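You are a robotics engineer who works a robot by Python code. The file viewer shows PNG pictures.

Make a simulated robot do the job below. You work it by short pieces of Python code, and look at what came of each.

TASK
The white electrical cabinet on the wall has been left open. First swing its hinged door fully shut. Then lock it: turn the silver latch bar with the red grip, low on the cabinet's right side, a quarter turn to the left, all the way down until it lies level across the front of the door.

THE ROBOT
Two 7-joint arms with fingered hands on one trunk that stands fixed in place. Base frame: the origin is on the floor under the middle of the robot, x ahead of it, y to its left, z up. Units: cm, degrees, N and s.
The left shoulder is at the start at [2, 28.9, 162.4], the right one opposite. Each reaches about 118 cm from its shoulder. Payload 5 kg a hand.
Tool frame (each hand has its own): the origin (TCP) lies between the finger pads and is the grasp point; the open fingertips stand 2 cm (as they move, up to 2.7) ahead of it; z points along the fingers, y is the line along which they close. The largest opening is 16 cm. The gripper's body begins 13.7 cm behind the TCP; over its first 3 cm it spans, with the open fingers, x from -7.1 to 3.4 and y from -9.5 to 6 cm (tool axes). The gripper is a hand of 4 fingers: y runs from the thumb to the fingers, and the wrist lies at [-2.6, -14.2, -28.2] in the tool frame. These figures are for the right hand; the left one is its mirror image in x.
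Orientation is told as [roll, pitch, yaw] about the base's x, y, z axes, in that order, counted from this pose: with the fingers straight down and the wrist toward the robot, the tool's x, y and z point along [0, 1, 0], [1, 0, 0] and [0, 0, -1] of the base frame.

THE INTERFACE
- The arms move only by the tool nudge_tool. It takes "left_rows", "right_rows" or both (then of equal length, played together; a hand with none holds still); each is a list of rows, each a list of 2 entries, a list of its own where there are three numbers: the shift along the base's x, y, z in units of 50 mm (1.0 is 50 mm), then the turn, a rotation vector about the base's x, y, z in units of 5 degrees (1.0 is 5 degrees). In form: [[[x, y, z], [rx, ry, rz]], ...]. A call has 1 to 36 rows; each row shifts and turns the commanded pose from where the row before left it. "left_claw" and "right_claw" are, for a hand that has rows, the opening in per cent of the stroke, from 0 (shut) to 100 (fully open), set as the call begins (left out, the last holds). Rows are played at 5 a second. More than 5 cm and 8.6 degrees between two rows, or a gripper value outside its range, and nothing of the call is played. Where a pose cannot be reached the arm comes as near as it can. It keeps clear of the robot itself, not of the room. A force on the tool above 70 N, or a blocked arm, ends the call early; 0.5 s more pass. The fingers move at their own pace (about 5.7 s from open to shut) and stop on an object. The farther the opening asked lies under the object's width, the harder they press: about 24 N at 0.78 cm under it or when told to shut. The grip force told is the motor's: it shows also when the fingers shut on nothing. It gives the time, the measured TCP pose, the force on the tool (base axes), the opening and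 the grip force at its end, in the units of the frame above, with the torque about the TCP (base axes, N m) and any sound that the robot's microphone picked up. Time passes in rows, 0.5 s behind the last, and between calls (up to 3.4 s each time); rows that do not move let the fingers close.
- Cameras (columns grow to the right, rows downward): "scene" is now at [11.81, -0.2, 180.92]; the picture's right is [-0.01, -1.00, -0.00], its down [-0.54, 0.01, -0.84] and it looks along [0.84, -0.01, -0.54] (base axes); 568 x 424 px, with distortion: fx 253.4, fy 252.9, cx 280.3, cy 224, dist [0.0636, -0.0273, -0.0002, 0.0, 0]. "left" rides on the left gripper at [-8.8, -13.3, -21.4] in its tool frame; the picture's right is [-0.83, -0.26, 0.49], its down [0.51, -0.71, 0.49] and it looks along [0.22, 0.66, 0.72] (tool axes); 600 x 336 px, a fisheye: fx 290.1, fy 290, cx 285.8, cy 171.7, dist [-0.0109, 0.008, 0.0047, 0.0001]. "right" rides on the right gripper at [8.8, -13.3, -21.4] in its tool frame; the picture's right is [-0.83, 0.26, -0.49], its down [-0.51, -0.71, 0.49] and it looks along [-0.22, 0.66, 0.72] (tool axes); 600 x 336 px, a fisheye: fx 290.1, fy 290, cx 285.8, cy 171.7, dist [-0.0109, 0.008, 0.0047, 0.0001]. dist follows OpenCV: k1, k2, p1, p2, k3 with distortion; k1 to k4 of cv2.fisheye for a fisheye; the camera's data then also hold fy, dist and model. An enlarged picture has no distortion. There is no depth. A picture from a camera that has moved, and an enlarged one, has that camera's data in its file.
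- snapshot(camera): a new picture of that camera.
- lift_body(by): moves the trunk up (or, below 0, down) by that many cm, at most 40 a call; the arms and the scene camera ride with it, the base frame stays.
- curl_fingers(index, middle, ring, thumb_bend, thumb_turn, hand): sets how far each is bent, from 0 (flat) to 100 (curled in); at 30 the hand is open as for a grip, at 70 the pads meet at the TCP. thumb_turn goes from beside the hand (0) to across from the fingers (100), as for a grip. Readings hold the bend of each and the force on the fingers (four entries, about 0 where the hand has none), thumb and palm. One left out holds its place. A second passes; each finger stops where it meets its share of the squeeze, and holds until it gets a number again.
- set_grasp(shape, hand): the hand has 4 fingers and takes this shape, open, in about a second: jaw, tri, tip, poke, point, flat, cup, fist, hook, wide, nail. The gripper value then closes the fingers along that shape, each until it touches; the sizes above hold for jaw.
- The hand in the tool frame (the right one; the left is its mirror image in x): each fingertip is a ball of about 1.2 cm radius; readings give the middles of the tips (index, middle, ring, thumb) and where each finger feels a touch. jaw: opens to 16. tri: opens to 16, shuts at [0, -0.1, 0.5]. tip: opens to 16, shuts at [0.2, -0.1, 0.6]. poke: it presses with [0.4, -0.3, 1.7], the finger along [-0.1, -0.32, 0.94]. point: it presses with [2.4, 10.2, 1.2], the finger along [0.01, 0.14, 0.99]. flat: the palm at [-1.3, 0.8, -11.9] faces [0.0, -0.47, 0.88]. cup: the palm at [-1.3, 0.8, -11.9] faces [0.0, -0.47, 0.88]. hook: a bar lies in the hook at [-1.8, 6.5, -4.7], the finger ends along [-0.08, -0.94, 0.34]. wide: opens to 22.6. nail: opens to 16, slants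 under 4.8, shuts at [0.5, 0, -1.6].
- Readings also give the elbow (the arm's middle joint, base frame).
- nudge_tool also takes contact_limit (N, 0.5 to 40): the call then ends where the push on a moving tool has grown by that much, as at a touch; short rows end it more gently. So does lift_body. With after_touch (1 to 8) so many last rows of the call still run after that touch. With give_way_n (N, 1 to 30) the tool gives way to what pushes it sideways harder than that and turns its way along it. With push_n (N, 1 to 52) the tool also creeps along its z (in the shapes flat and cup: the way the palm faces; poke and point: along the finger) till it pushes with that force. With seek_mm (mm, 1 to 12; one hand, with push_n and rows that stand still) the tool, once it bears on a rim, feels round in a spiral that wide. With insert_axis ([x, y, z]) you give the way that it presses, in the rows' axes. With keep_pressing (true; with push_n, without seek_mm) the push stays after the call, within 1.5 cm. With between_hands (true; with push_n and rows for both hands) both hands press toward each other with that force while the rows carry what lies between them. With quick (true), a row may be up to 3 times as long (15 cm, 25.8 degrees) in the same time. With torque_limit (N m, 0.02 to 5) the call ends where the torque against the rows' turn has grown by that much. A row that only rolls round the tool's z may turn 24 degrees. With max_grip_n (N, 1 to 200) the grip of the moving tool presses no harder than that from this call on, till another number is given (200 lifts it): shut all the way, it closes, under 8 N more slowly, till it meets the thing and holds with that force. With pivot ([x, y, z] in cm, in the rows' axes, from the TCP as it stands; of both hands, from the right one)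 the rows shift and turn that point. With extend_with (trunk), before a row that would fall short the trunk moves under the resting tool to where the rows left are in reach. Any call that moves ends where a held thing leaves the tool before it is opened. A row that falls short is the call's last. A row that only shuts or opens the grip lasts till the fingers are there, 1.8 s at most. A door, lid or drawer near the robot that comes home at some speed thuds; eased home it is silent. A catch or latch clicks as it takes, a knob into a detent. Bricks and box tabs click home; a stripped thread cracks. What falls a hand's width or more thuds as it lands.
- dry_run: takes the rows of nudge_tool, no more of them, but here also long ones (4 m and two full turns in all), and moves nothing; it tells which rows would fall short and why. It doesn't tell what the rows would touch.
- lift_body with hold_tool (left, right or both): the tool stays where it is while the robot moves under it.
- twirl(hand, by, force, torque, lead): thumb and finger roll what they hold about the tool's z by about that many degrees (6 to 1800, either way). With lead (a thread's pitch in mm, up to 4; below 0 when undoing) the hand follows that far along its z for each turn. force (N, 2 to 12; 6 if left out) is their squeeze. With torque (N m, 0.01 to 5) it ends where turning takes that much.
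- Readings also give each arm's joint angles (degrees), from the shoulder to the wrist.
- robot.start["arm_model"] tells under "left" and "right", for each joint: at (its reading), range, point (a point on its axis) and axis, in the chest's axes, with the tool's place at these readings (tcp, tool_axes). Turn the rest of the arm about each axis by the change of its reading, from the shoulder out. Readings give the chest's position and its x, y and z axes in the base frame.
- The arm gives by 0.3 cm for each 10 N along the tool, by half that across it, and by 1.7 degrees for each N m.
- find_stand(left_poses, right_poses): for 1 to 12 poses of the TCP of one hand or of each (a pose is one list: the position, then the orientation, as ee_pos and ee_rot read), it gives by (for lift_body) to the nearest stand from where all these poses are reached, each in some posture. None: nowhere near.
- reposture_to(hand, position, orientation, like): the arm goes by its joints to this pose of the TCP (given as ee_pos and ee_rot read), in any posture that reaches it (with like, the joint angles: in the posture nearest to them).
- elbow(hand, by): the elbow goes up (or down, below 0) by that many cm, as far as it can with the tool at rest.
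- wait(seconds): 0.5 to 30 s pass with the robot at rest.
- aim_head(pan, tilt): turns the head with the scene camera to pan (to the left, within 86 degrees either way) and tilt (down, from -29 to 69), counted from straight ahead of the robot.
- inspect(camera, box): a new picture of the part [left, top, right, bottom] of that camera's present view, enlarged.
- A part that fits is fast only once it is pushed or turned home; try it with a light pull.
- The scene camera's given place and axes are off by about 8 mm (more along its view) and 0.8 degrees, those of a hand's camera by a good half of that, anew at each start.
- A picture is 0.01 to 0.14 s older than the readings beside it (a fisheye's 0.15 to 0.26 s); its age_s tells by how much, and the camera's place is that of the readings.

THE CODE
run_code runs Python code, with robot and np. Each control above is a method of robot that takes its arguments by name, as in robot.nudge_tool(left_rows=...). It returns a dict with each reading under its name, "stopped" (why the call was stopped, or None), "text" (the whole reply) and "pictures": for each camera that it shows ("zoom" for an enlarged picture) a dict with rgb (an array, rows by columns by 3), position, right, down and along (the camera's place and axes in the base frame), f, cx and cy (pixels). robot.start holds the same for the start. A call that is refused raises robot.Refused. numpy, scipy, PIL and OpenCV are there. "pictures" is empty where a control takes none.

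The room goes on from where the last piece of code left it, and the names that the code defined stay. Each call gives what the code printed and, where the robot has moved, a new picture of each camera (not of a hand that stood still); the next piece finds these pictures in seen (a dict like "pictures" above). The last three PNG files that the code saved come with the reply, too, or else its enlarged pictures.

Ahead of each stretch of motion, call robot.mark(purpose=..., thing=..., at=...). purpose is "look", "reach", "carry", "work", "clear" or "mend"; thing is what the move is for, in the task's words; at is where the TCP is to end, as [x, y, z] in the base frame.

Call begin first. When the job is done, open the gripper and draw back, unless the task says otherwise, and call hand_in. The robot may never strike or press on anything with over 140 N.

Request:
begin()

```text
The code runs in /workdir/runs/start0.
t: 0.0
left_ee_pos: [49.83, 10.41, 180.91]
left_ee_rot: [-0.1, 0.1, -0.1]
left_wrist_force: [-0.2, -0.4, 0.4]
left_wrist_torque: [-0.04, 0.04, 0.0]
left_gripper_width: 15.95
left_grasp_force: 0.1
left_shape: jaw
left_bend: [30.0, 30.0, 30.0, 30.0, 97.0]
left_finger forces: [0.0, 0.1, 0.1, 0.1, 0.1, 0.0]
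left_fingertips: [[-1.13, 9.12, 0.49], [1.85, 9.22, 0.56], [4.88, 9.29, 0.04], [0.07, -9.31, 0.27]]
left_joint angles: [158.7, 31.5, 72.8, 102.5, 116.0, 85.0, -114.2]
left_elbow: [17.38, 49.49, 199.33]
right_ee_pos: [63.54, -39.55, 186.76]
right_ee_rot: [0.0, 0.2, 0.0]
right_wrist_force: [0.3, 1.3, 0.6]
right_wrist_torque: [-0.01, 0.01, 0.0]
right_gripper_width: 15.94
right_grasp_force: 0.2
right_shape: jaw
right_bend: [30.0, 30.0, 30.0, 30.0, 97.0]
right_finger forces: [0.0, 0.0, 0.0, 0.0, 0.1, 0.0]
right_fingertips: [[1.14, 9.2, 0.49], [-1.92, 9.25, 0.62], [-4.79, 9.3, 0.02], [-0.04, -9.28, 0.32]]
right_joint angles: [170.7, -8.4, -30.5, 77.2, 29.9, -65.8, -30.2]
right_elbow: [12.02, -24.35, 205.79]
trunk travel left (down, up): [-62.5, 6.5]
chest position: [0.97, -0.06, 162.26]
chest axes: [[1.0, 0.0002, -0.0055], [-0.0002, 1.0, 0.0003], [0.0055, -0.0003, 1.0]]
head pan, tilt: [-0.9, 32.5]
at 0 s; pictures: scene, right, left
```

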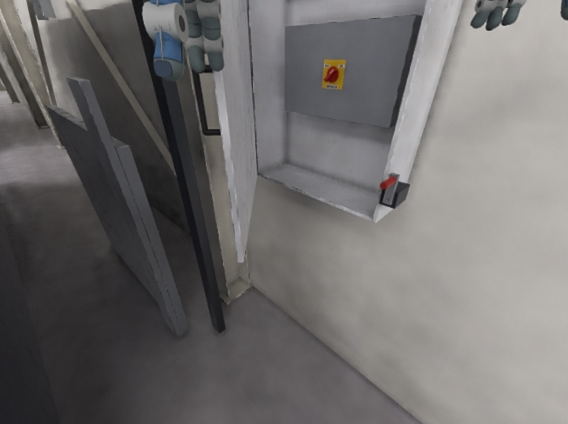

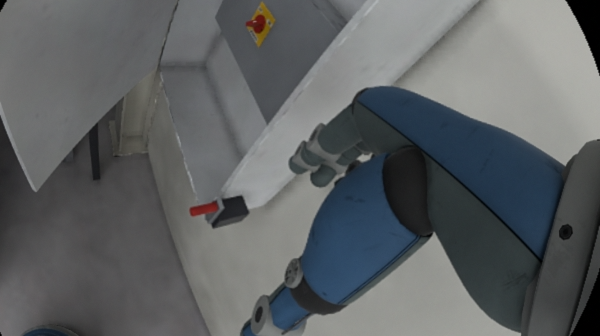

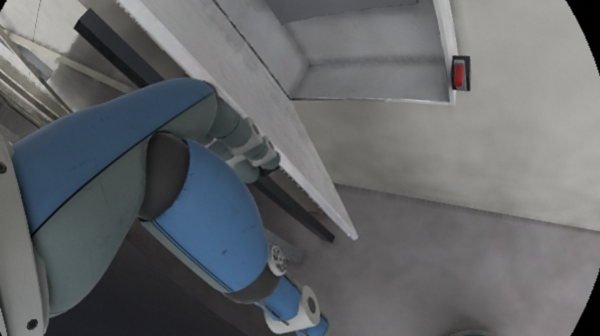

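```python
import numpy as np, cv2
from PIL import Image
S=robot.start
print(S.keys())
for k,p in S['pictures'].items():
    print(k,{a:(b if a!='rgb' else b.shape) for a,b in p.items()})
print(S['arm_model'])
for k,p in S['pictures'].items():
    im=Image.fromarray(p['rgb']); im.resize((im.width*2,im.height*2),Image.LANCZOS).save(f'{k}0.png')
```

```text
dict_keys(['stopped', 'text', 't', 'left_ee_pos', 'left_ee_rot', 'left_wrist_force', 'left_wrist_torque', 'left_gripper_width', 'left_grasp_force', 'left_shape', 'left_bend', 'left_finger forces', 'left_fingertips', 'left_joint angles', 'left_elbow', 'right_ee_pos', 'right_ee_rot', 'right_wrist_force', 'right_wrist_torque', 'right_gripper_width', 'right_grasp_force', 'right_shape', 'right_bend', 'right_finger forces', 'right_fingertips', 'right_joint angles', 'right_elbow', 'trunk travel left (down, up)', 'chest position', 'chest axes', 'head pan, tilt', 'pictures', 'arm_model'])
scene {'position': array([ 11.81,  -0.2 , 180.92]), 'right': array([-1.480e-02, -9.999e-01, -2.000e-04]), 'down': array([-0.5419,  0.0082, -0.8404]), 'along': array([ 0.8403, -0.0123, -0.5419]), 'f': 253.4, 'cx': 280.3, 'cy': 224.0, 'fy': 252.9, 'dist': array([ 0.0636, -0.0273, -0.0002,  0.    ,  0.    ]), 'model': 'radial', 'age_s': 0.054, 'rgb': (424, 568, 3)}
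right {'position': array([ 50.38, -30.84, 208.17]), 'right': array([ 0.2591, -0.8346,  0.4861]), 'down': array([-0.7097, -0.506 , -0.4902]), 'along': array([ 0.6551, -0.218 , -0.7235]), 'f': 290.1, 'cx': 285.8, 'cy': 171.7, 'fy': 290.0, 'dist': array([-0.0109,  0.008 ,  0.0047,  0.0001]), 'model': 'fisheye', 'age_s': 0.198, 'rgb': (336, 600, 3)}
left {'position': array([ 36.66,   1.58, 202.26]), 'right': array([-0.2601, -0.8343, -0.486 ]), 'down': array([-0.7098,  0.5065, -0.4895]), 'along': array([ 0.6546,  0.2177, -0.724 ]), 'f': 290.1, 'cx': 285.8, 'cy': 171.7, 'fy': 290.0, 'dist': array([-0.0109,  0.008 ,  0.0047,  0.0001]), 'model': 'fisheye', 'age_s': 0.202, 'rgb': (336, 600, 3)}
{'left': {'at': [158.7, 31.46, 72.83, 102.51, 115.96, 84.95, -114.15], 'range': [[-66.0, 170.0], [-23.0, 147.0], [-147.0, 147.0], [2.0, 144.0], [-164.0, 164.0], [-115.0, 115.0], [-172.0, 172.0]], 'point': [[1.1, 20.87, 0.09], [1.1, 28.95, 0.09], [5.2, 35.96, 10.77], [16.33, 49.48, 36.95], [22.69, 38.63, 42.28], [33.28, 13.12, 47.31], [36.63, 13.12, 42.95]], 'axis': [[0.0, -1.0, 0.0003], [-0.9337, 0.0001, 0.358], [-0.3054, -0.5221, -0.7963], [0.837, 0.2516, -0.486], [-0.3772, 0.9086, -0.1791], [0.7228, 0.4097, 0.5564], [-0.6099, -0.0002, 0.7925]], 'slides': [False, False, False, False, False, False, False], 'tcp': [47.81, 10.49, 19.26], 'tool_axes': [[-0.0006, 1.0, -0.0002], [0.9999, 0.0007, 0.0102], [0.0102, -0.0002, -0.9999]]}, 'right': {'at': [170.67, -8.36, -30.5, 77.24, 29.93, -65.76, -30.16], 'range': [[-66.0, 170.0], [-23.0, 147.0], [-147.0, 147.0], [2.0, 144.0], [-164.0, 164.0], [-115.0, 115.0], [-172.0, 172.0]], 'point': [[1.1, -20.78, 0.1], [1.1, -28.86, 0.11], [3.18, -26.91, 13.22], [11.02, -24.09, 43.59], [22.45, -29.26, 48.99], [47.02, -42.1, 53.36], [50.38, -42.1, 49.0]], 'axis':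 [[0.0, -1.0, 0.0003], [0.9877, 0.0, -0.1566], [0.1549, 0.1456, 0.9771], [0.4817, 0.8524, -0.2034], [0.8755, -0.4576, 0.1555], [-0.3977, -0.8649, -0.3061], [0.6098, 0.0001, -0.7925]], 'slides': [False, False, False, False, False, False, False], 'tcp': [61.55, -39.46, 25.31], 'tool_axes': [[-0.0005, 1.0, -0.0003], [0.9999, 0.0005, 0.0101], [0.0101, -0.0003, -0.9999]]}}
at 0 s; pictures: scene0.png, right0.png, left0.png
```

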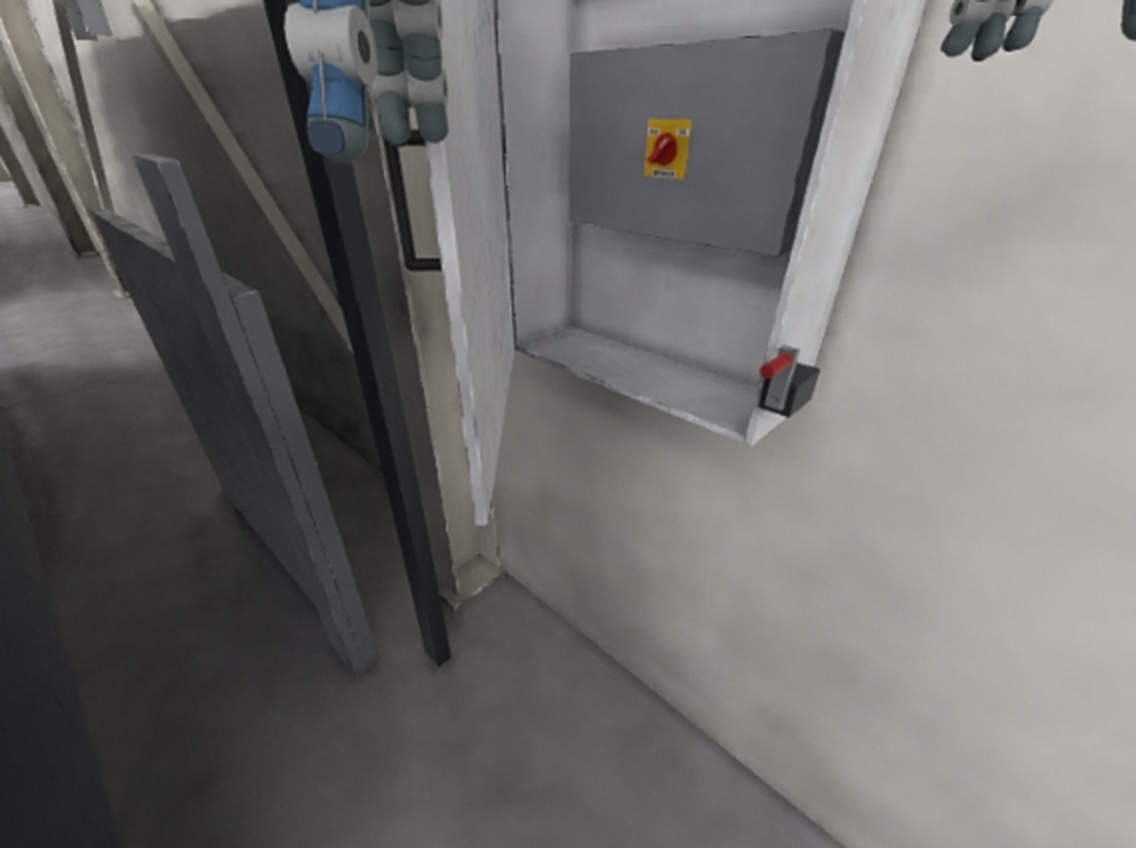

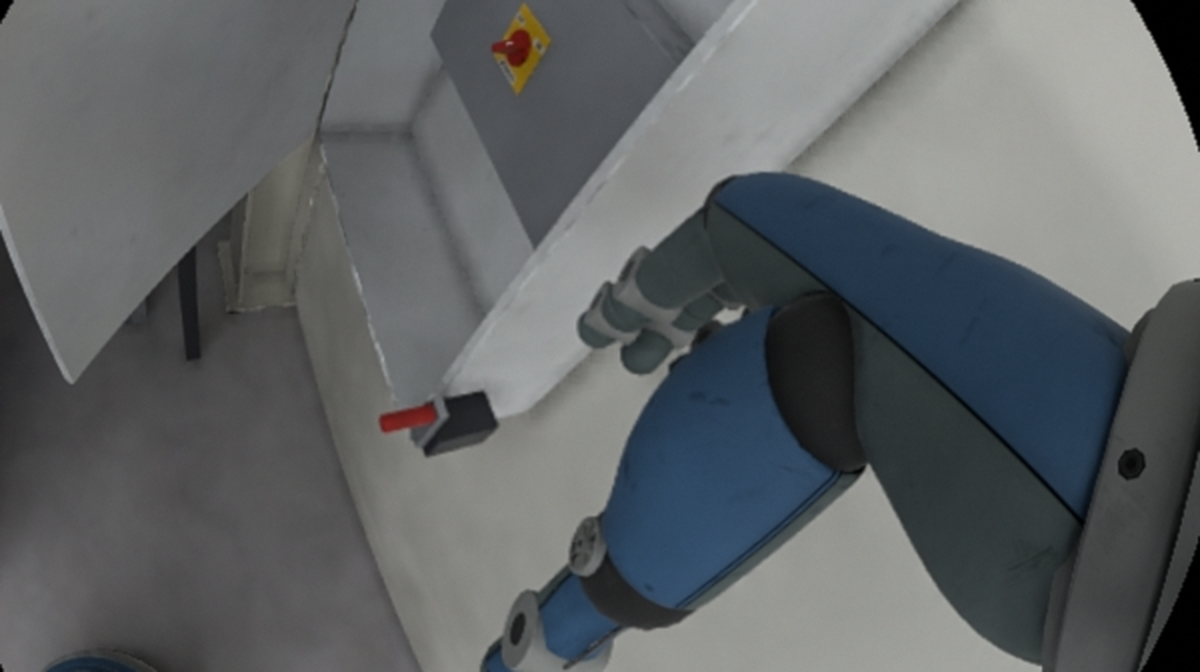

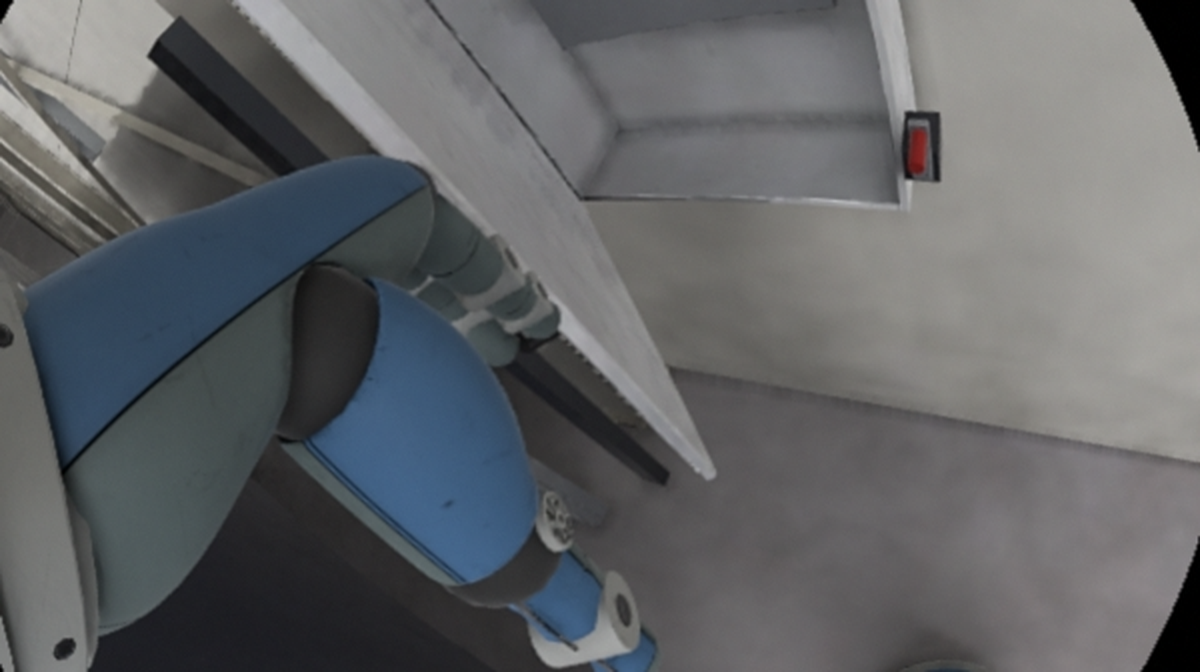

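```python
def ray(p,u,v):
    K=np.array([[p['f'],0,p['cx']],[0,p.get('fy',p['f']),p['cy']],[0,0,1.]])
    pt=np.array([[[u,v]]],float)
    m=p.get('model')
    if m=='fisheye': x,y=cv2.fisheye.undistortPoints(pt,K,np.array(p['dist'],float))[0,0]
    elif m=='radial': x,y=cv2.undistortPoints(pt,K,np.array(p['dist'],float))[0,0]
    else: x,y=(u-p['cx'])/p['f'],(v-p['cy'])/p.get('fy',p['f'])
    d=np.array(p['along'])+x*np.array(p['right'])+y*np.array(p['down'])
    return np.array(p['position'],float),d/np.linalg.norm(d)
def proj(p,X):
    X=np.atleast_2d(X)-p['position']
    c=np.stack([X@p['right'],X@p['down'],X@p['along']],1)
    K=np.array([[p['f'],0,p['cx']],[0,p.get('fy',p['f']),p['cy']],[0,0,1.]])
    m=p.get('model')
    if m=='fisheye': return cv2.fisheye.projectPoints(c[None].astype(float),np.zeros(3),np.zeros(3),K,np.array(p['dist'],float))[0][0]
    d=np.array(p['dist'],float) if m=='radial' else np.zeros(5)
    return cv2.projectPoints(c.astype(float),np.zeros(3),np.zeros(3),K,d)[0][:,0]
def tri(*rs):
    A=np.zeros((3,3));b=np.zeros(3)
    for o,d in rs:
        M=np.eye(3)-np.outer(d,d);A+=M;b+=M@o
    X=np.linalg.solve(A,b)
    return X.round(2),[round(float(np.linalg.norm(np.cross(X-o,d))),2) for o,d in rs]
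Z={}
def zoom(name,cam,box):
    r=robot.inspect(camera=cam,box=box); p=r['pictures']['zoom']; Z[name]=p
    Image.fromarray(p['rgb']).save(name+'.png')
    print(name,{a:(b if a!='rgb' else b.shape) for a,b in p.items()})
    return p
zoom('s_l','scene',[355,160,435,230]);zoom('r_l','right',[180,175,270,245]);zoom('l_l','left',[420,45,500,115]);
```

```text
s_l {'position': array([ 11.81,  -0.2 , 180.92]), 'right': array([-1.480e-02, -9.999e-01, -2.000e-04]), 'down': array([-0.5419,  0.0082, -0.8404]), 'along': array([ 0.8403, -0.0123, -0.5419]), 'f': 1535.4, 'cx': -400.3, 'cy': 385.0, 'age_s': 0.054, 'rgb': (421, 568, 3)}
r_l {'position': array([ 50.38, -30.84, 208.17]), 'right': array([ 0.2591, -0.8346,  0.4861]), 'down': array([-0.7097, -0.506 , -0.4902]), 'along': array([ 0.6551, -0.218 , -0.7235]), 'f': 1781.1, 'cx': 696.9, 'cy': 48.4, 'age_s': 0.198, 'rgb': (600, 600, 3)}
l_l {'position': array([ 36.66,   1.58, 202.26]), 'right': array([-0.2601, -0.8343, -0.486 ]), 'down': array([-0.7098,  0.5065, -0.4895]), 'along': array([ 0.6546,  0.2177, -0.724 ]), 'f': 1220.9, 'cx': -619.2, 'cy': 791.2, 'age_s': 0.202, 'rgb': (600, 600, 3)}
at 0 s; pictures: s_l.png, r_l.png, l_l.png
```

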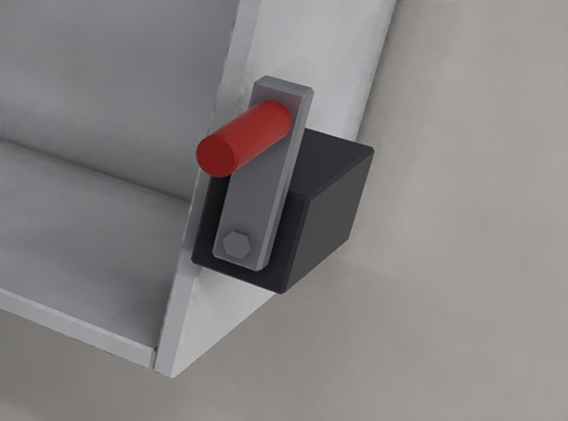

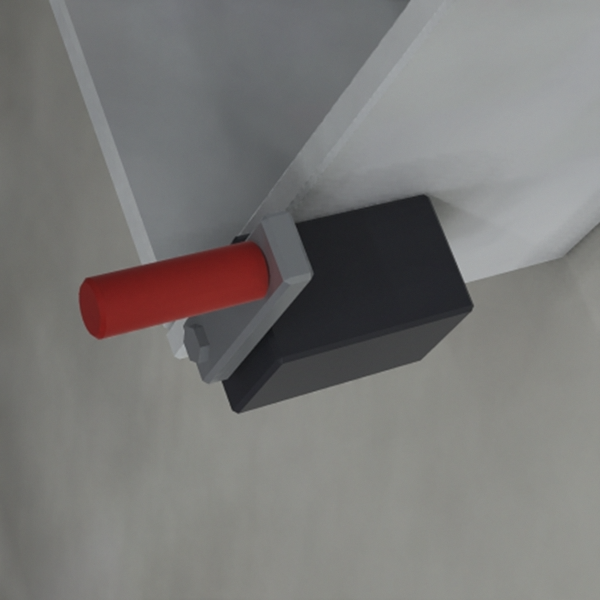

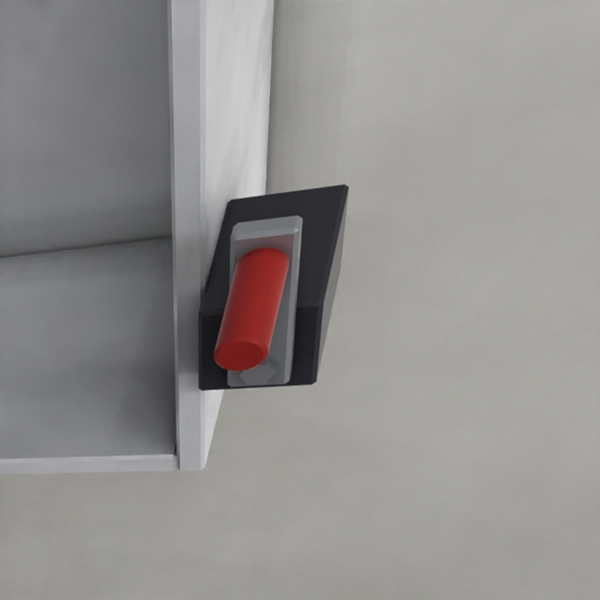

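```python
def T(**k): return tri(*[ray(Z[n] if n in Z else S['pictures'][n],*uv) for n,uv in k.items()])
print('grip end',T(s_l=(215,157),r_l=(93,308),l_l=(240,355)))
print('bolt',T(s_l=(235,245),r_l=(193,344),l_l=(257,374)))
print('block top back right',T(s_l=(374,149),r_l=(473,308),l_l=(348,185)))
print('block bot front right',T(s_l=(283,293),r_l=(238,413),l_l=(315,384)))
print('block top front right',T(s_l=(307,197),r_l=(281,364),l_l=(323,307)))
print('bar top right front',T(s_l=(304,96),r_l=(290,282),l_l=(298,233)))
print('cab bot right front',T(s_l=(172,377),r_l=(180,359),l_l=(203,470)))
zoom('s_d','scene',[205,225,285,285]);zoom('r_d','right',[5,155,75,215]);zoom('l_d','left',[320,200,390,260]);
```

```text
grip end (array([ 78.93, -30.9 , 150.06]), [0.34, 0.63, 0.32])
bolt (array([ 82.85, -34.86, 143.2 ]), [0.38, 0.68, 0.34])
block top back right (array([ 88.54, -43.9 , 146.04]), [0.36, 0.68, 0.38])
block bot front right (array([ 82.45, -37.89, 140.46]), [0.4, 0.71, 0.39])
block top front right (array([ 82.34, -37.79, 146.09]), [0.5, 0.76, 0.39])
bar top right front (array([ 82.44, -36.23, 151.64]), [0.39, 0.64, 0.32])
cab bot right front (array([ 87.48, -35.34, 131.88]), [0.47, 0.78, 0.46])
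s_d {'position': array([ 11.81,  -0.2 , 180.92]), 'right': array([-1.480e-02, -9.999e-01, -2.000e-04]), 'down': array([-0.5419,  0.0082, -0.8404]), 'along': array([ 0.8403, -0.0123, -0.5419]), 'f': 1783.0, 'cx': 530.8, 'cy': -7.2, 'age_s': 0.054, 'rgb': (421, 568, 3)}
r_d {'position': array([ 50.38, -30.84, 208.17]), 'right': array([ 0.2591, -0.8346,  0.4861]), 'down': array([-0.7097, -0.506 , -0.4902]), 'along': array([ 0.6551, -0.218 , -0.7235]), 'f': 1043.5, 'cx': 1531.8, 'cy': 226.6, 'age_s': 0.198, 'rgb': (600, 600, 3)}
l_d {'position': array([ 36.66,   1.58, 202.26]), 'right': array([-0.2601, -0.8343, -0.486 ]), 'down': array([-0.7098,  0.5065, -0.4895]), 'along': array([ 0.6546,  0.2177, -0.724 ]), 'f': 2219.8, 'cx': -264.0, 'cy': -175.2, 'age_s': 0.202, 'rgb': (600, 600, 3)}
at 0 s; pictures: s_d.png, r_d.png, l_d.png
```

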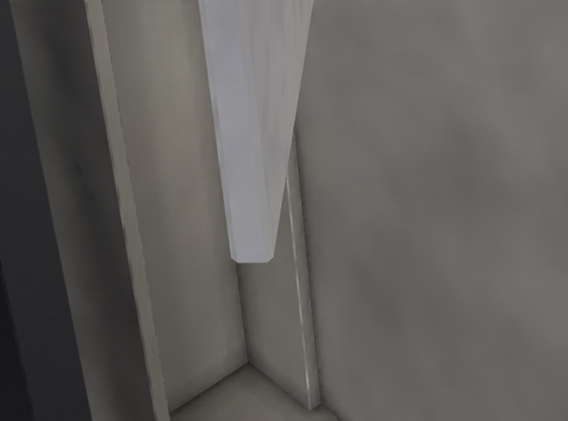

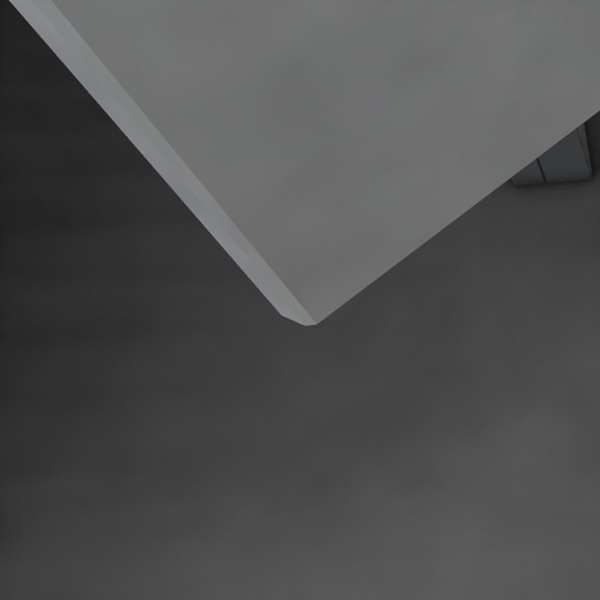

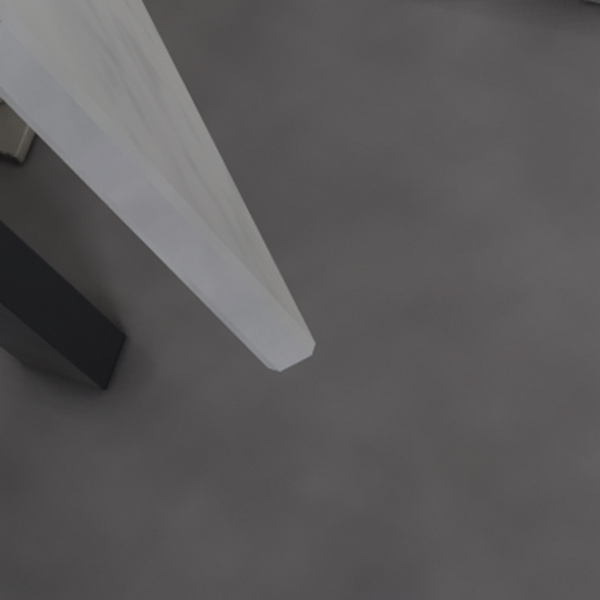

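```python
zoom('s_h','scene',[225,140,305,200]);zoom('r_h','right',[125,35,195,100]);zoom('l_h','left',[255,65,325,130]);
```

```text
s_h {'position': array([ 11.81,  -0.2 , 180.92]), 'right': array([-1.480e-02, -9.999e-01, -2.000e-04]), 'down': array([-0.5419,  0.0082, -0.8404]), 'along': array([ 0.8403, -0.0123, -0.5419]), 'f': 1790.6, 'cx': 391.3, 'cy': 590.2, 'age_s': 0.054, 'rgb': (421, 568, 3)}
r_h {'position': array([ 50.38, -30.84, 208.17]), 'right': array([ 0.2591, -0.8346,  0.4861]), 'down': array([-0.7097, -0.506 , -0.4902]), 'along': array([ 0.6551, -0.218 , -0.7235]), 'f': 1712.9, 'cx': 1166.9, 'cy': 1020.4, 'age_s': 0.198, 'rgb': (600, 600, 3)}
l_h {'position': array([ 36.66,   1.58, 202.26]), 'right': array([-0.2601, -0.8343, -0.486 ]), 'down': array([-0.7098,  0.5065, -0.4895]), 'along': array([ 0.6546,  0.2177, -0.724 ]), 'f': 2238.2, 'cx': 265.3, 'cy': 896.8, 'age_s': 0.202, 'rgb': (600, 600, 3)}
at 0 s; pictures: s_h.png, r_h.png, l_h.png
```

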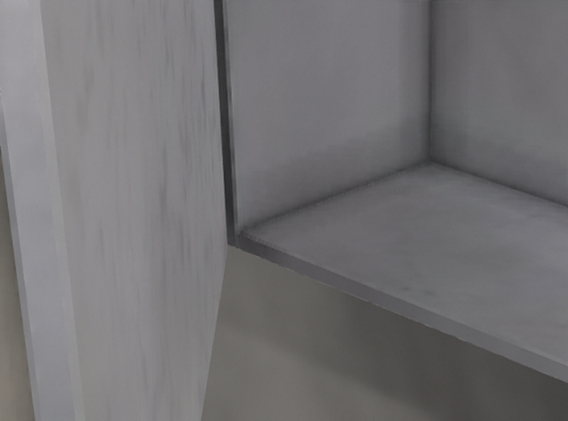

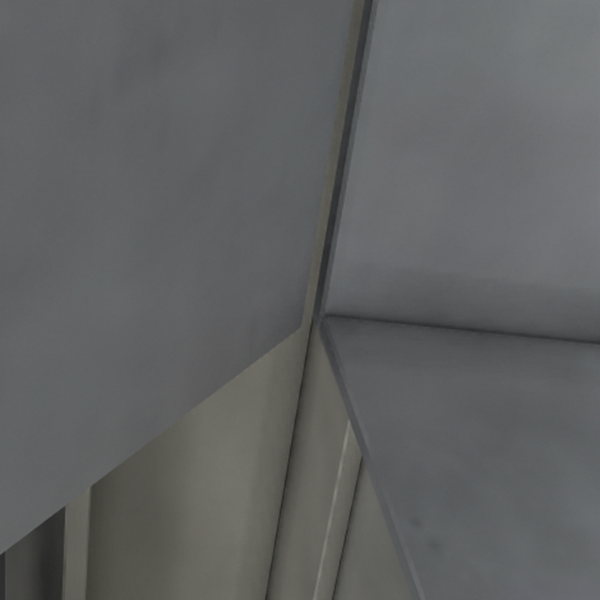

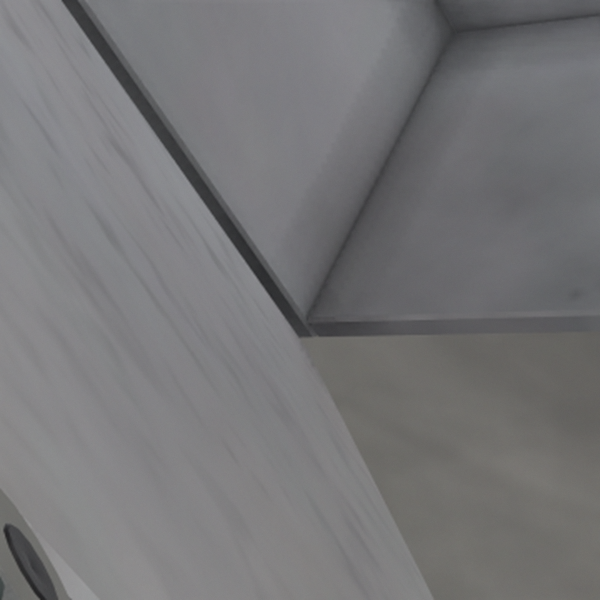

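```python
zoom('s_g','scene',[160,50,280,150]);zoom('l_g','left',[225,130,305,200]);zoom('s_w','scene',[100,0,330,200]);
```

```text
s_g {'position': array([ 11.81,  -0.2 , 180.92]), 'right': array([-1.480e-02, -9.999e-01, -2.000e-04]), 'down': array([-0.5419,  0.0082, -0.8404]), 'along': array([ 0.8403, -0.0123, -0.5419]), 'f': 1095.0, 'cx': 540.1, 'cy': 736.0, 'age_s': 0.054, 'rgb': (421, 568, 3)}
l_g {'position': array([ 36.66,   1.58, 202.26]), 'right': array([-0.2601, -0.8343, -0.486 ]), 'down': array([-0.7098,  0.5065, -0.4895]), 'along': array([ 0.6546,  0.2177, -0.724 ]), 'f': 2135.1, 'cx': 457.7, 'cy': 350.4, 'age_s': 0.202, 'rgb': (600, 600, 3)}
s_w {'position': array([ 11.81,  -0.2 , 180.92]), 'right': array([-1.480e-02, -9.999e-01, -2.000e-04]), 'down': array([-0.5419,  0.0082, -0.8404]), 'along': array([ 0.8403, -0.0123, -0.5419]), 'f': 550.8, 'cx': 421.4, 'cy': 472.0, 'age_s': 0.054, 'rgb': (421, 568, 3)}
at 0 s; pictures: s_g.png, l_g.png, s_w.png
```

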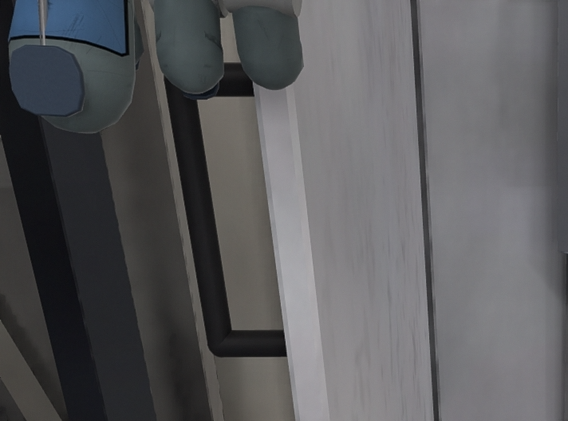

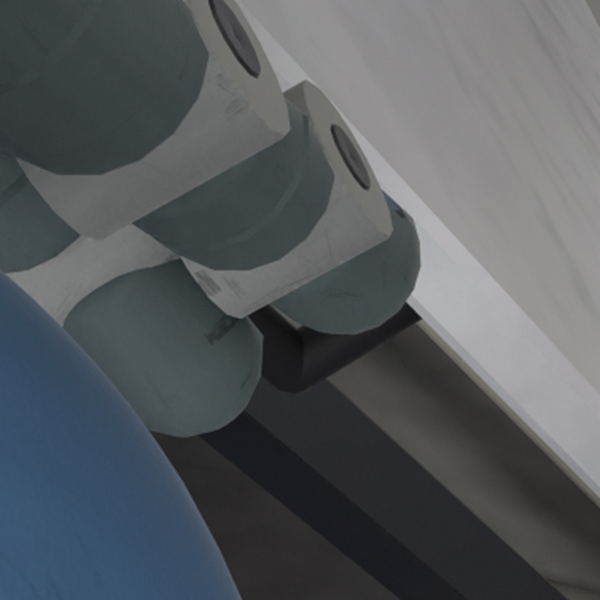

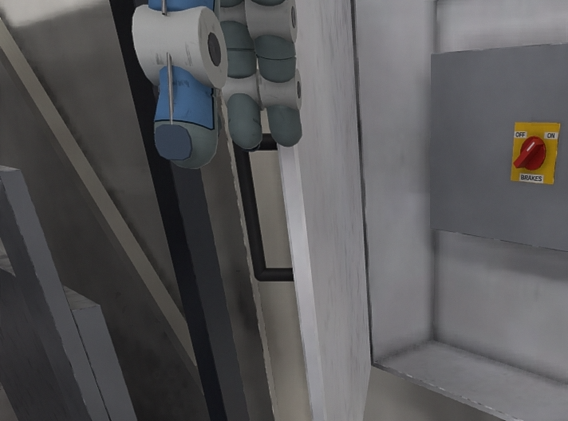

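```python
print('door free bottom inner',T(s_d=(272,262),r_d=(313,326),l_d=(316,351)))
print('door free bottom outer',T(s_d=(232,262),r_d=(281,316),l_d=(275,372)))
print('cab bottom left front',T(s_h=(229,245),r_h=(313,323),l_h=(302,337)))
print('cab inner floor left front',T(s_h=(239,232),r_h=(326,316),l_h=(309,317)))
print('door hinge bottom inner',T(s_h=(227,252),r_h=(302,326),l_h=(304,345)))
print('cab inner floor left back',T(s_h=(431,160),l_h=(453,31),right=(206,66)))
print('handle bottom corner',T(s_g=(220,343),l_g=(298,360)))
print('switch',T(scene=(333,74),right=(259,23)))
def onz(p,u,v,z):
    o,d=ray(p,u,v); return (o+d*(z-o[2])/d[2]).round(1)
sc=S['pictures']['scene']
for n,uv in dict(post=(221,332),wall0=(252,286),wall1=(422,423),panel=(181,336),col=(227,304)).items(): print(n,onz(sc,*uv,0))
print('post bottom',T(scene=(221,332),left=(333,242),right=(96,180)))
```

```text
door free bottom inner (array([ 66.77,   9.72, 132.37]), [0.27, 0.42, 0.52])
door free bottom outer (array([ 66.66,  11.22, 132.44]), [0.23, 0.56, 0.53])
cab bottom left front (array([131.34,   9.73, 132.53]), [0.43, 0.62, 0.7])
cab inner floor left front (array([131.13,   8.93, 133.59]), [0.4, 0.51, 0.61])
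door hinge bottom inner (array([130.76,   9.9 , 132.37]), [0.37, 0.5, 0.64])
cab inner floor left back (array([145.52,  -4.98, 133.53]), [0.56, 0.82, 0.58])
handle bottom corner (array([ 70.61,  15.67, 167.35]), [0.19, 0.19])
switch (array([117.78, -20.65, 175.89]), [0.18, 0.18])
post [136.   44.6   0. ]
wall0 [183.7  24.2   0. ]
wall1 [ 76.1 -83.9   0. ]
panel [133.5  74.8   0. ]
col [163.   44.5   0. ]
post bottom (array([126.07,  41.79,  12.92]), [1.01, 1.74, 1.12])
at 0 s; pictures: none, as the robot has not moved
```

```python
from scipy.spatial.transform import Rotation as Rot, Slerp
from scipy.interpolate import CubicSpline
R0=np.array([[0,1,0],[1,0,0],[0,0,-1.]]).T
def rpy2R(r): return Rot.from_euler('xyz',r,degrees=True).as_matrix()@R0
def R2rpy(R): return Rot.from_matrix(R@R0.T).as_euler('xyz',degrees=True)
def Rzy(z,y):
    z=np.array(z,float);z/=np.linalg.norm(z);y=np.array(y,float);y-=z*(y@z);y/=np.linalg.norm(y)
    return np.stack([np.cross(y,z),y,z],1)
def az(a,el=0): a,el=np.radians([a,el]);return np.array([np.cos(a)*np.cos(el),np.sin(a)*np.cos(el),np.sin(el)])
def rows_of(p,R,poses):
    out=[]
    for q,Q in poses:
        out.append([((q-p)/5).tolist(),(Rot.from_matrix(Q@R.T).as_rotvec(degrees=True)/5).tolist()]);p,R=q,Q
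    return out
def stat(rows): return len(rows),round(max(np.linalg.norm(r[0]) for r in rows)*5,2),round(max(np.linalg.norm(r[1]) for r in rows)*5,2)
def bez(P,t):
    P=[np.array(p,float) for p in P]
    while len(P)>1: P=[a*(1-t)+b*t for a,b in zip(P,P[1:])]
    return P[0]
def ease(n,a=0.25):
    t=(np.arange(n)+.5)/n; v=np.minimum(1,np.minimum(t/a,(1-t)/a)); return np.cumsum(v)/v.sum()
def slerp(A,B,t): return Slerp([0,1],Rot.from_matrix([A,B]))(np.clip(t,0,1)).as_matrix()
def pose(r,h): return np.array(r[h+'_ee_pos'],float),rpy2R(r[h+'_ee_rot'])
H=np.array([131.0,10.3,0])
def doorpt(a,r,o,z):  # a: degrees swung from where it stands now
    return H+r*az(180+a)+o*az(90+a)+np.array([0,0,z])
pL,RL=pose(S,'left')
def RLof(a):
    b=-72+27*a/45.5
    return Rzy(az(b,-12),az(b+90))
tipL=np.array([-0.4,-0.3,1.7])
pre=np.array([74,25,178.])
path1=[(bez([pL,[52,24,180],pre],t),slerp(RL,RLof(0),t)) for t in ease(16)]
c0=doorpt(0,46,2.5,177)-RLof(0)@tipL
path2=[(bez([pre,[84,24,177],c0],t),RLof(0)) for t in ease(6)]
path3=[(doorpt(a,46,1,177)-RLof(a)@tipL,RLof(a)) for a in np.linspace(0,47,12)]
rows=rows_of(pL,RL,path1+path2+path3);print(stat(rows))
d=robot.dry_run(left_rows=rows);print(d)
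print(path3[-1][0],path3[-1][0]+path3[-1][1]@np.array([2.6,-14.2,-28.2]))
# right hand
pR,RR=pose(S,'right')
nin=az(-44.5);left=az(45.5);up=np.array([0,0,1.])
piv=np.array([78.93,-30.9,143.2])+2.0*nin
def latch(th,back=0,roll0=0):
    t=np.radians(th);r=np.radians(th+roll0)
    return piv+6.9*(np.cos(t)*up+np.sin(t)*left)-back*nin,Rzy(nin,np.cos(r)*up+np.sin(r)*left)
for roll0 in (0,20,45,-20):
    q,Q=latch(0,8,roll0)
    pa=[(bez([pR,[66,-48,155],q],t),slerp(RR,Q,t)) for t in ease(20)]+[latch(0,b,roll0) for b in (4,0)]+[latch(t,0,roll0) for t in np.linspace(8,92,12)]
    rows=rows_of(pR,RR,pa);print(roll0,stat(rows),robot.dry_run(right_rows=rows)['text'])
print('post top',ray(S['pictures']['left'],83,20))
```

```text
(34, np.float64(3.75), np.float64(6.64))
{'stopped': None, 'text': 'every row is in reach\nleft fingertips at the last pose, as now bent (base frame): [[104.5, -15.2, 178.0], [104.2, -14.7, 175.1], [103.4, -13.8, 172.4], [91.4, -28.1, 177.0]]', 'every row is in reach': '', 'left fingertips at the last pose, as now bent (base frame)': [[104.5, -15.2, 178.0], [104.2, -14.7, 175.1], [103.4, -13.8, 172.4], [91.4, -28.1, 177.0]], 'pictures': {}}
[ 97.8518828  -21.22957905 176.96219083] [ 67.7747168  -11.84969752 180.28211675]
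0 (34, np.float64(4.0), np.float64(8.0)) right hand would fall short: row 6, 7, 8, 9, 10, 11, 12, 13, 14, 15, 16, 17, 18, 19 (row 6: joint 1, 2 at its end (1 is at the shoulder); short by 3.5 cm and 7.0 degrees; another posture of the arm reaches the last pose; with extend_with the robot looks for a place from which the rows are in reach)
right fingertips at the last pose, as now bent (base frame): [[91.7, -21.2, 141.7], [91.9, -21.2, 144.7], [91.6, -20.6, 147.6], [78.8, -34.2, 143.4]]
20 (34, np.float64(4.0), np.float64(8.0)) right hand would fall short: row 6, 7, 8, 9, 10, 11, 12, 13, 14, 15, 16, 17, 18, 19 (row 6: joint 1, 2 at its end (1 is at the shoulder); short by 3.1 cm and 6.0 degrees; another posture of the arm reaches the last pose; with extend_with the robot looks for a place from which the rows are in reach)
right fingertips at the last pose, as now bent (base frame): [[91.0, -22.0, 138.7], [91.9, -21.2, 141.4], [92.3, -19.9, 144.1], [79.2, -33.8, 146.6]]
45 (34, np.float64(4.0), np.float64(8.0)) right hand would fall short: row 6, 7, 8, 9, 10, 11, 12, 13, 14, 15, 16, 17, 18, 19 (row 6: joint 1, 2 at its end (1 is at the shoulder); short by 1.7 cm and 3.0 degrees; another posture of the arm reaches the last pose; with extend_with the robot looks for a place from which the rows are in reach)
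right fingertips at the last pose, as now bent (base frame): [[89.2, -23.9, 135.7], [90.8, -22.3, 137.7], [91.9, -20.3, 139.6], [80.8, -32.1, 149.9]]
-20 (34, np.float64(4.0), np.float64(8.0)) right hand would fall short: row 6, 7, 8, 9, 10, 11, 12, 13, 14, 15, 16, 17, 18, 19 (row 6: joint 1, 2 at its end (1 is at the shoulder); short by 3.5 cm and 7.0 degrees; another posture of the arm reaches the last pose; with extend_with the robot looks for a place from which the rows are in reach)
right fingertips at the last pose, as now bent (base frame): [[91.7, -21.3, 144.9], [91.2, -21.9, 147.7], [90.2, -22.1, 150.5], [79.1, -33.9, 140.2]]
post top (array([ 36.66,   1.58, 202.26]), array([0.90591352, 0.41931332, 0.05913575]))
at 0 s; pictures: scene
```

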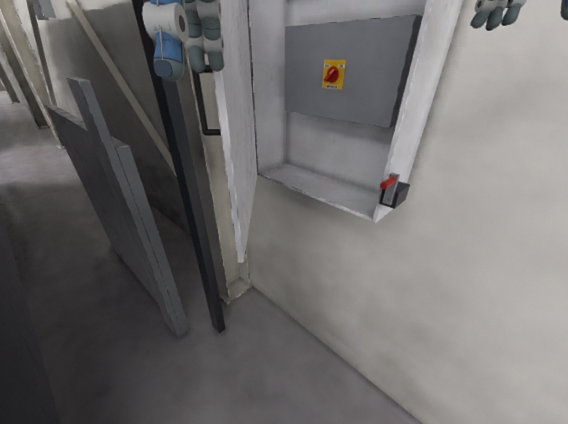

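```python
from scipy.optimize import least_squares
AM=S['arm_model']
def fk(h,q,r=S):
    m=AM[h];C=np.array(r['chest axes']).T;c=np.array(r['chest position'])
    R=np.eye(3);t=np.zeros(3);pts=[]
    for i in range(7):
        p=np.array(m['point'][i]);a=np.array(m['axis'][i]);a=a/np.linalg.norm(a)
        pts.append(c+C@(R@p+t))
        Ri=Rot.from_rotvec(a*np.radians(q[i]-m['at'][i])).as_matrix()
        t=R@(p-Ri@p)+t;R=R@Ri
    return c+C@(R@np.array(m['tcp'])+t),C@R@np.array(m['tool_axes']).T,np.array(pts)
def ik(h,p,R,q0,w=0.02,r=S):
    rg=np.array(AM[h]['range']);q0=np.clip(q0,rg[:,0]+.01,rg[:,1]-.01)
    def f(q):
        P,Q,_=fk(h,q,r);return np.r_[P-p,Rot.from_matrix(Q@R.T).as_rotvec(degrees=True)*.5,w*(q-q0)]
    s=least_squares(f,q0,bounds=(rg[:,0],rg[:,1]));return s.x,np.linalg.norm(s.fun[:6])
np.set_printoptions(suppress=True,precision=2,linewidth=170)
def sim(h,poses,q=None,every=3,r=S):
    q=np.array(r[h+'_joint angles']) if q is None else q
    for i,(p,R) in enumerate(poses):
        q,e=ik(h,p,R,q,r=r);pts=fk(h,q,r)[2]
        if i%every==0 or i==len(poses)-1: print(i,p.round(0),q.round(0),round(e,1),'elb',pts[3].round(0),'wr',pts[5].round(0))
    return q
print(fk('right',S['right_joint angles']))
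sim('left',path1+path2+path3)
for roll0,via in ((0,[66,-48,155]),(45,[72,-40,160]),(90,[72,-40,160])):
    q,Q=latch(0,8,roll0)
    pa=[(bez([pR,via,q],t),slerp(RR,Q,t)) for t in ease(20)]+[latch(0,b,roll0) for b in (4,0)]+[latch(t,0,roll0) for t in np.linspace(8,92,12)]
    print(roll0);sim('right',pa)
    rows=rows_of(pR,RR,pa);print(roll0,stat(rows),robot.dry_run(right_rows=rows)['text'])
```

```text
(array([ 62.64, -39.5 , 187.28]), array([[-0.,  1.,  0.],
       [ 1.,  0., -0.],
       [-0.,  0., -1.]]), array([[  2.07, -20.84, 162.35],
       [  2.08, -28.92, 162.36],
       [  4.22, -26.96, 175.45],
       [ 12.21, -24.13, 205.78],
       [ 23.67, -29.29, 211.14],
       [ 48.26, -42.12, 215.41],
       [ 51.6 , -42.12, 211.03]]))
0 [ 50.  11. 181.] [ 158.   32.   72.  102.  116.   84. -114.] 0.0 elb [ 18.  50. 199.] wr [ 36.  14. 209.]
3 [ 51.  15. 181.] [ 157.   43.   72.  108.  114.   78. -110.] 0.0 elb [ 16.  57. 194.] wr [ 36.  23. 207.]
6 [ 55.  20. 180.] [ 154.   58.   70.  113.  109.   66. -105.] 0.0 elb [ 15.  65. 185.] wr [ 38.  35. 202.]
9 [ 62.  23. 179.] [ 147.   68.   67.  114.  105.   49. -100.] 0.0 elb [ 14.  69. 178.] wr [ 42.  43. 194.]
12 [ 70.  25. 178.] [138.  70.  64. 111. 101.  28. -93.] 0.0 elb [ 15.  70. 175.] wr [ 48.  47. 185.]
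15 [ 74.  25. 178.] [133.  68.  62. 108. 100.  18. -88.] 0.0 elb [ 17.  69. 174.] wr [ 52.  47. 181.]
18 [ 82.  22. 177.] [126.  58.  65.  97. 104.  14. -93.] 0.0 elb [ 24.  65. 176.] wr [ 59.  44. 181.]
21 [ 85.  15. 177.] [129.  48.  58.  94.  88.   8. -70.] 0.2 elb [ 28.  60. 181.] wr [ 63.  37. 180.]
24 [ 85.   6. 177.] [115.  44.  78.  98.  48.  27. -36.] 0.1 elb [ 34.  57. 177.] wr [ 61.  27. 180.]
27 [ 87.  -4. 177.] [112.  30.  83.  95.  36.  44. -22.] 0.0 elb [ 40.  49. 177.] wr [ 61.  13. 180.]
30 [ 92. -13. 177.] [111.  14.  83.  82.  34.  53. -17.] 0.0 elb [ 43.  37. 178.] wr [ 63.   0. 180.]
33 [ 98. -21. 177.] [109.  -5.  83.  56.  35.  54. -19.] 0.0 elb [ 44.  22. 176.] wr [ 68. -12. 180.]
0
0 [ 64. -40. 186.] [170.  -8. -30.  78.  30. -65. -30.] 0.0 elb [ 13. -24. 206.] wr [ 49. -42. 214.]
3 [ 64. -41. 180.] [170. -19. -38.  96.  50. -50. -46.] 0.0 elb [ 12. -16. 204.] wr [ 46. -41. 206.]
6 [ 66. -42. 170.] [170. -23. -32. 120. 102. -25. -95.] 1.7 elb [ 12. -13. 203.] wr [ 42. -38. 189.]
9 [ 68. -41. 162.] [ 164.  -23.  -26.  134.  164.  -42. -150.] 4.9 elb [ 17. -13. 202.] wr [ 39. -36. 175.]
12 [ 70. -37. 155.] [ 151.  -23.  -32.  137.  164.  -64. -148.] 15.2 elb [ 25. -13. 198.] wr [ 39. -39. 168.]
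15 [ 73. -31. 151.] [ 132.    8.  -17.  130.  164. -110. -172.] 23.0 elb [ 37. -36. 189.] wr [ 40. -43. 148.]
18 [ 75. -27. 150.] [ 124.   11.  -11.  122.  164. -115. -172.] 27.1 elb [ 40. -38. 184.] wr [ 44. -41. 143.]
21 [ 80. -32. 150.] [ 117.   16.   -7.  109.  164. -115. -172.] 25.5 elb [ 42. -42. 179.] wr [ 50. -44. 138.]
24 [ 82. -30. 150.] [ 132.  -12.  -29.  117.  164.  -86. -172.] 25.0 elb [ 37. -21. 190.] wr [ 51. -43. 157.]
27 [ 84. -29. 148.] [ 129.  -23.  -35.  112.  164.  -73. -172.] 22.2 elb [ 37. -13. 186.] wr [ 55. -39. 160.]
30 [ 85. -28. 146.] [ 133.  -23.  -30.   98.  146.  -43. -172.] 22.7 elb [ 35. -13. 189.] wr [ 63. -33. 166.]
33 [ 85. -27. 143.] [125. -17.   2. 107.  24.  70. -91.] 0.2 elb [ 39. -16. 184.] wr [ 55. -17. 146.]
0 (34, np.float64(4.0), np.float64(8.0)) right hand would fall short: row 6, 7, 8, 9, 10, 11, 12, 13, 14, 15, 16, 17, 18, 19 (row 6: joint 1, 2 at its end (1 is at the shoulder); short by 3.5 cm and 7.0 degrees; another posture of the arm reaches the last pose; with extend_with the robot looks for a place from which the rows are in reach)
right fingertips at the last pose, as now bent (base frame): [[91.7, -21.2, 141.7], [91.9, -21.2, 144.7], [91.6, -20.6, 147.6], [78.8, -34.2, 143.4]]
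45
0 [ 64. -40. 186.] [170.  -8. -30.  77.  30. -65. -30.] 0.0 elb [ 13. -24. 206.] wr [ 49. -42. 215.]
3 [ 65. -39. 181.] [170. -17. -34.  91.  42. -51. -43.] 0.0 elb [ 12. -18. 205.] wr [ 48. -39. 208.]
6 [ 68. -39. 172.] [170. -23. -27. 110.  70. -24. -74.] 1.4 elb [ 12. -13. 203.] wr [ 47. -34. 194.]
9 [ 71. -37. 164.] [ 168.  -23.  -17.  125.  164.  -24. -171.] 2.7 elb [ 14. -12. 202.] wr [ 44. -30. 180.]
12 [ 73. -33. 158.] [ 156.  -23.  -23.  130.  164.  -51. -172.] 10.8 elb [ 22. -13. 199.] wr [ 44. -34. 171.]
15 [ 74. -29. 152.] [ 142.  -23.  -30.  130.  164.  -76. -172.] 18.8 elb [ 30. -13. 193.] wr [ 44. -38. 163.]
18 [ 75. -27. 150.] [ 135.  -23.  -33.  128.  164.  -86. -172.] 22.9 elb [ 34. -13. 190.] wr [ 45. -40. 160.]
21 [ 80. -32. 150.] [ 130.  -23.  -38.  119.  164.  -79. -172.] 21.0 elb [ 36. -13. 188.] wr [ 50. -42. 161.]
24 [ 82. -30. 150.] [ 119.  -23.  -47.  108.  164.  -82. -172.] 21.9 elb [ 40. -14. 181.] wr [ 56. -45. 158.]
27 [ 84. -29. 148.] [132. -12.   5. 112.  21.  70. -94.] 0.2 elb [ 37. -19. 189.] wr [ 54. -19. 151.]
30 [ 85. -28. 146.] [ 134.  -19.    1.  108.   27.   49. -110.] 0.0 elb [ 35. -14. 189.] wr [ 56. -16. 154.]
33 [ 85. -27. 143.] [ 133.  -23.   -0.  101.   45.   31. -140.] 0.1 elb [ 34. -11. 188.] wr [ 60. -13. 155.]
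45 (34, np.float64(4.0), np.float64(8.0)) right hand would fall short: row 6, 7, 8, 9, 10, 11, 12, 13, 14, 15, 16, 17, 18, 19 (row 6: joint 1, 2 at its end (1 is at the shoulder); short by 1.7 cm and 3.0 degrees; another posture of the arm reaches the last pose; with extend_with the robot looks for a place from which the rows are in reach)
right fingertips at the last pose, as now bent (base frame): [[89.1, -23.9, 135.7], [90.8, -22.3, 137.6], [91.9, -20.3, 139.6], [80.8, -32.1, 149.9]]
90
0 [ 64. -40. 186.] [169.  -8. -30.  77.  30. -65. -30.] 0.0 elb [ 13. -24. 206.] wr [ 49. -42. 215.]
3 [ 65. -39. 181.] [170. -14. -30.  88.  34. -53. -41.] 0.0 elb [ 13. -20. 205.] wr [ 49. -39. 209.]
6 [ 68. -39. 172.] [170. -22. -25. 105.  50. -29. -67.] 0.1 elb [ 12. -14. 203.] wr [ 49. -33. 197.]
9 [ 71. -37. 164.] [170. -10.  -3. 118.  53.  11. -88.] 0.6 elb [ 13. -22. 205.] wr [ 48. -26. 183.]
12 [ 73. -33. 158.] [160.  -7.   6. 126.  32.  43. -81.] 0.0 elb [ 20. -23. 203.] wr [ 46. -22. 170.]
15 [ 74. -29. 152.] [147. -17.   6. 128.  27.  65. -80.] 0.0 elb [ 28. -16. 196.] wr [ 45. -19. 159.]
18 [ 75. -27. 150.] [140. -22.   5. 126.  26.  74. -82.] 0.0 elb [ 31. -12. 192.] wr [ 45. -17. 153.]
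21 [ 80. -32. 150.] [136. -17.  -3. 119.  18.  71. -81.] 0.0 elb [ 35. -16. 190.] wr [ 50. -23. 153.]
24 [ 82. -30. 150.] [140. -23.  -4. 114.  22.  47. -99.] 0.0 elb [ 31. -12. 192.] wr [ 54. -19. 158.]
27 [ 84. -29. 148.] [ 140.  -23.   -1.  105.   42.   28. -137.] 0.1 elb [ 31. -11. 192.] wr [ 58. -15. 160.]
30 [ 85. -28. 146.] [ 136.  -23.   -0.  101.   61.   24. -172.] 3.5 elb [ 33. -11. 190.] wr [ 60. -13. 159.]
33 [ 85. -27. 143.] [ 135.  -23.   -5.  104.   46.   19. -172.] 10.9 elb [ 34. -12. 189.] wr [ 59. -17. 157.]
90 (34, np.float64(4.0), np.float64(8.0)) right hand would fall short: row 8, 11, 12, 13, 14, 15, 16, 17, 18, 19, 27, 28, 29, 30, 31, 32, 33, 34 (row 8: joint 1, 2 at its end (1 is at the shoulder); short by 0.9 cm and 2.0 degrees; another posture of the arm reaches the last pose; with extend_with the robot looks for a place from which the rows are in reach)
right fingertips at the last pose, as now bent (base frame): [[84.4, -28.7, 134.0], [86.5, -26.7, 133.8], [88.1, -24.2, 133.6], [85.5, -27.4, 152.4]]
at 0 s; pictures: scene
```

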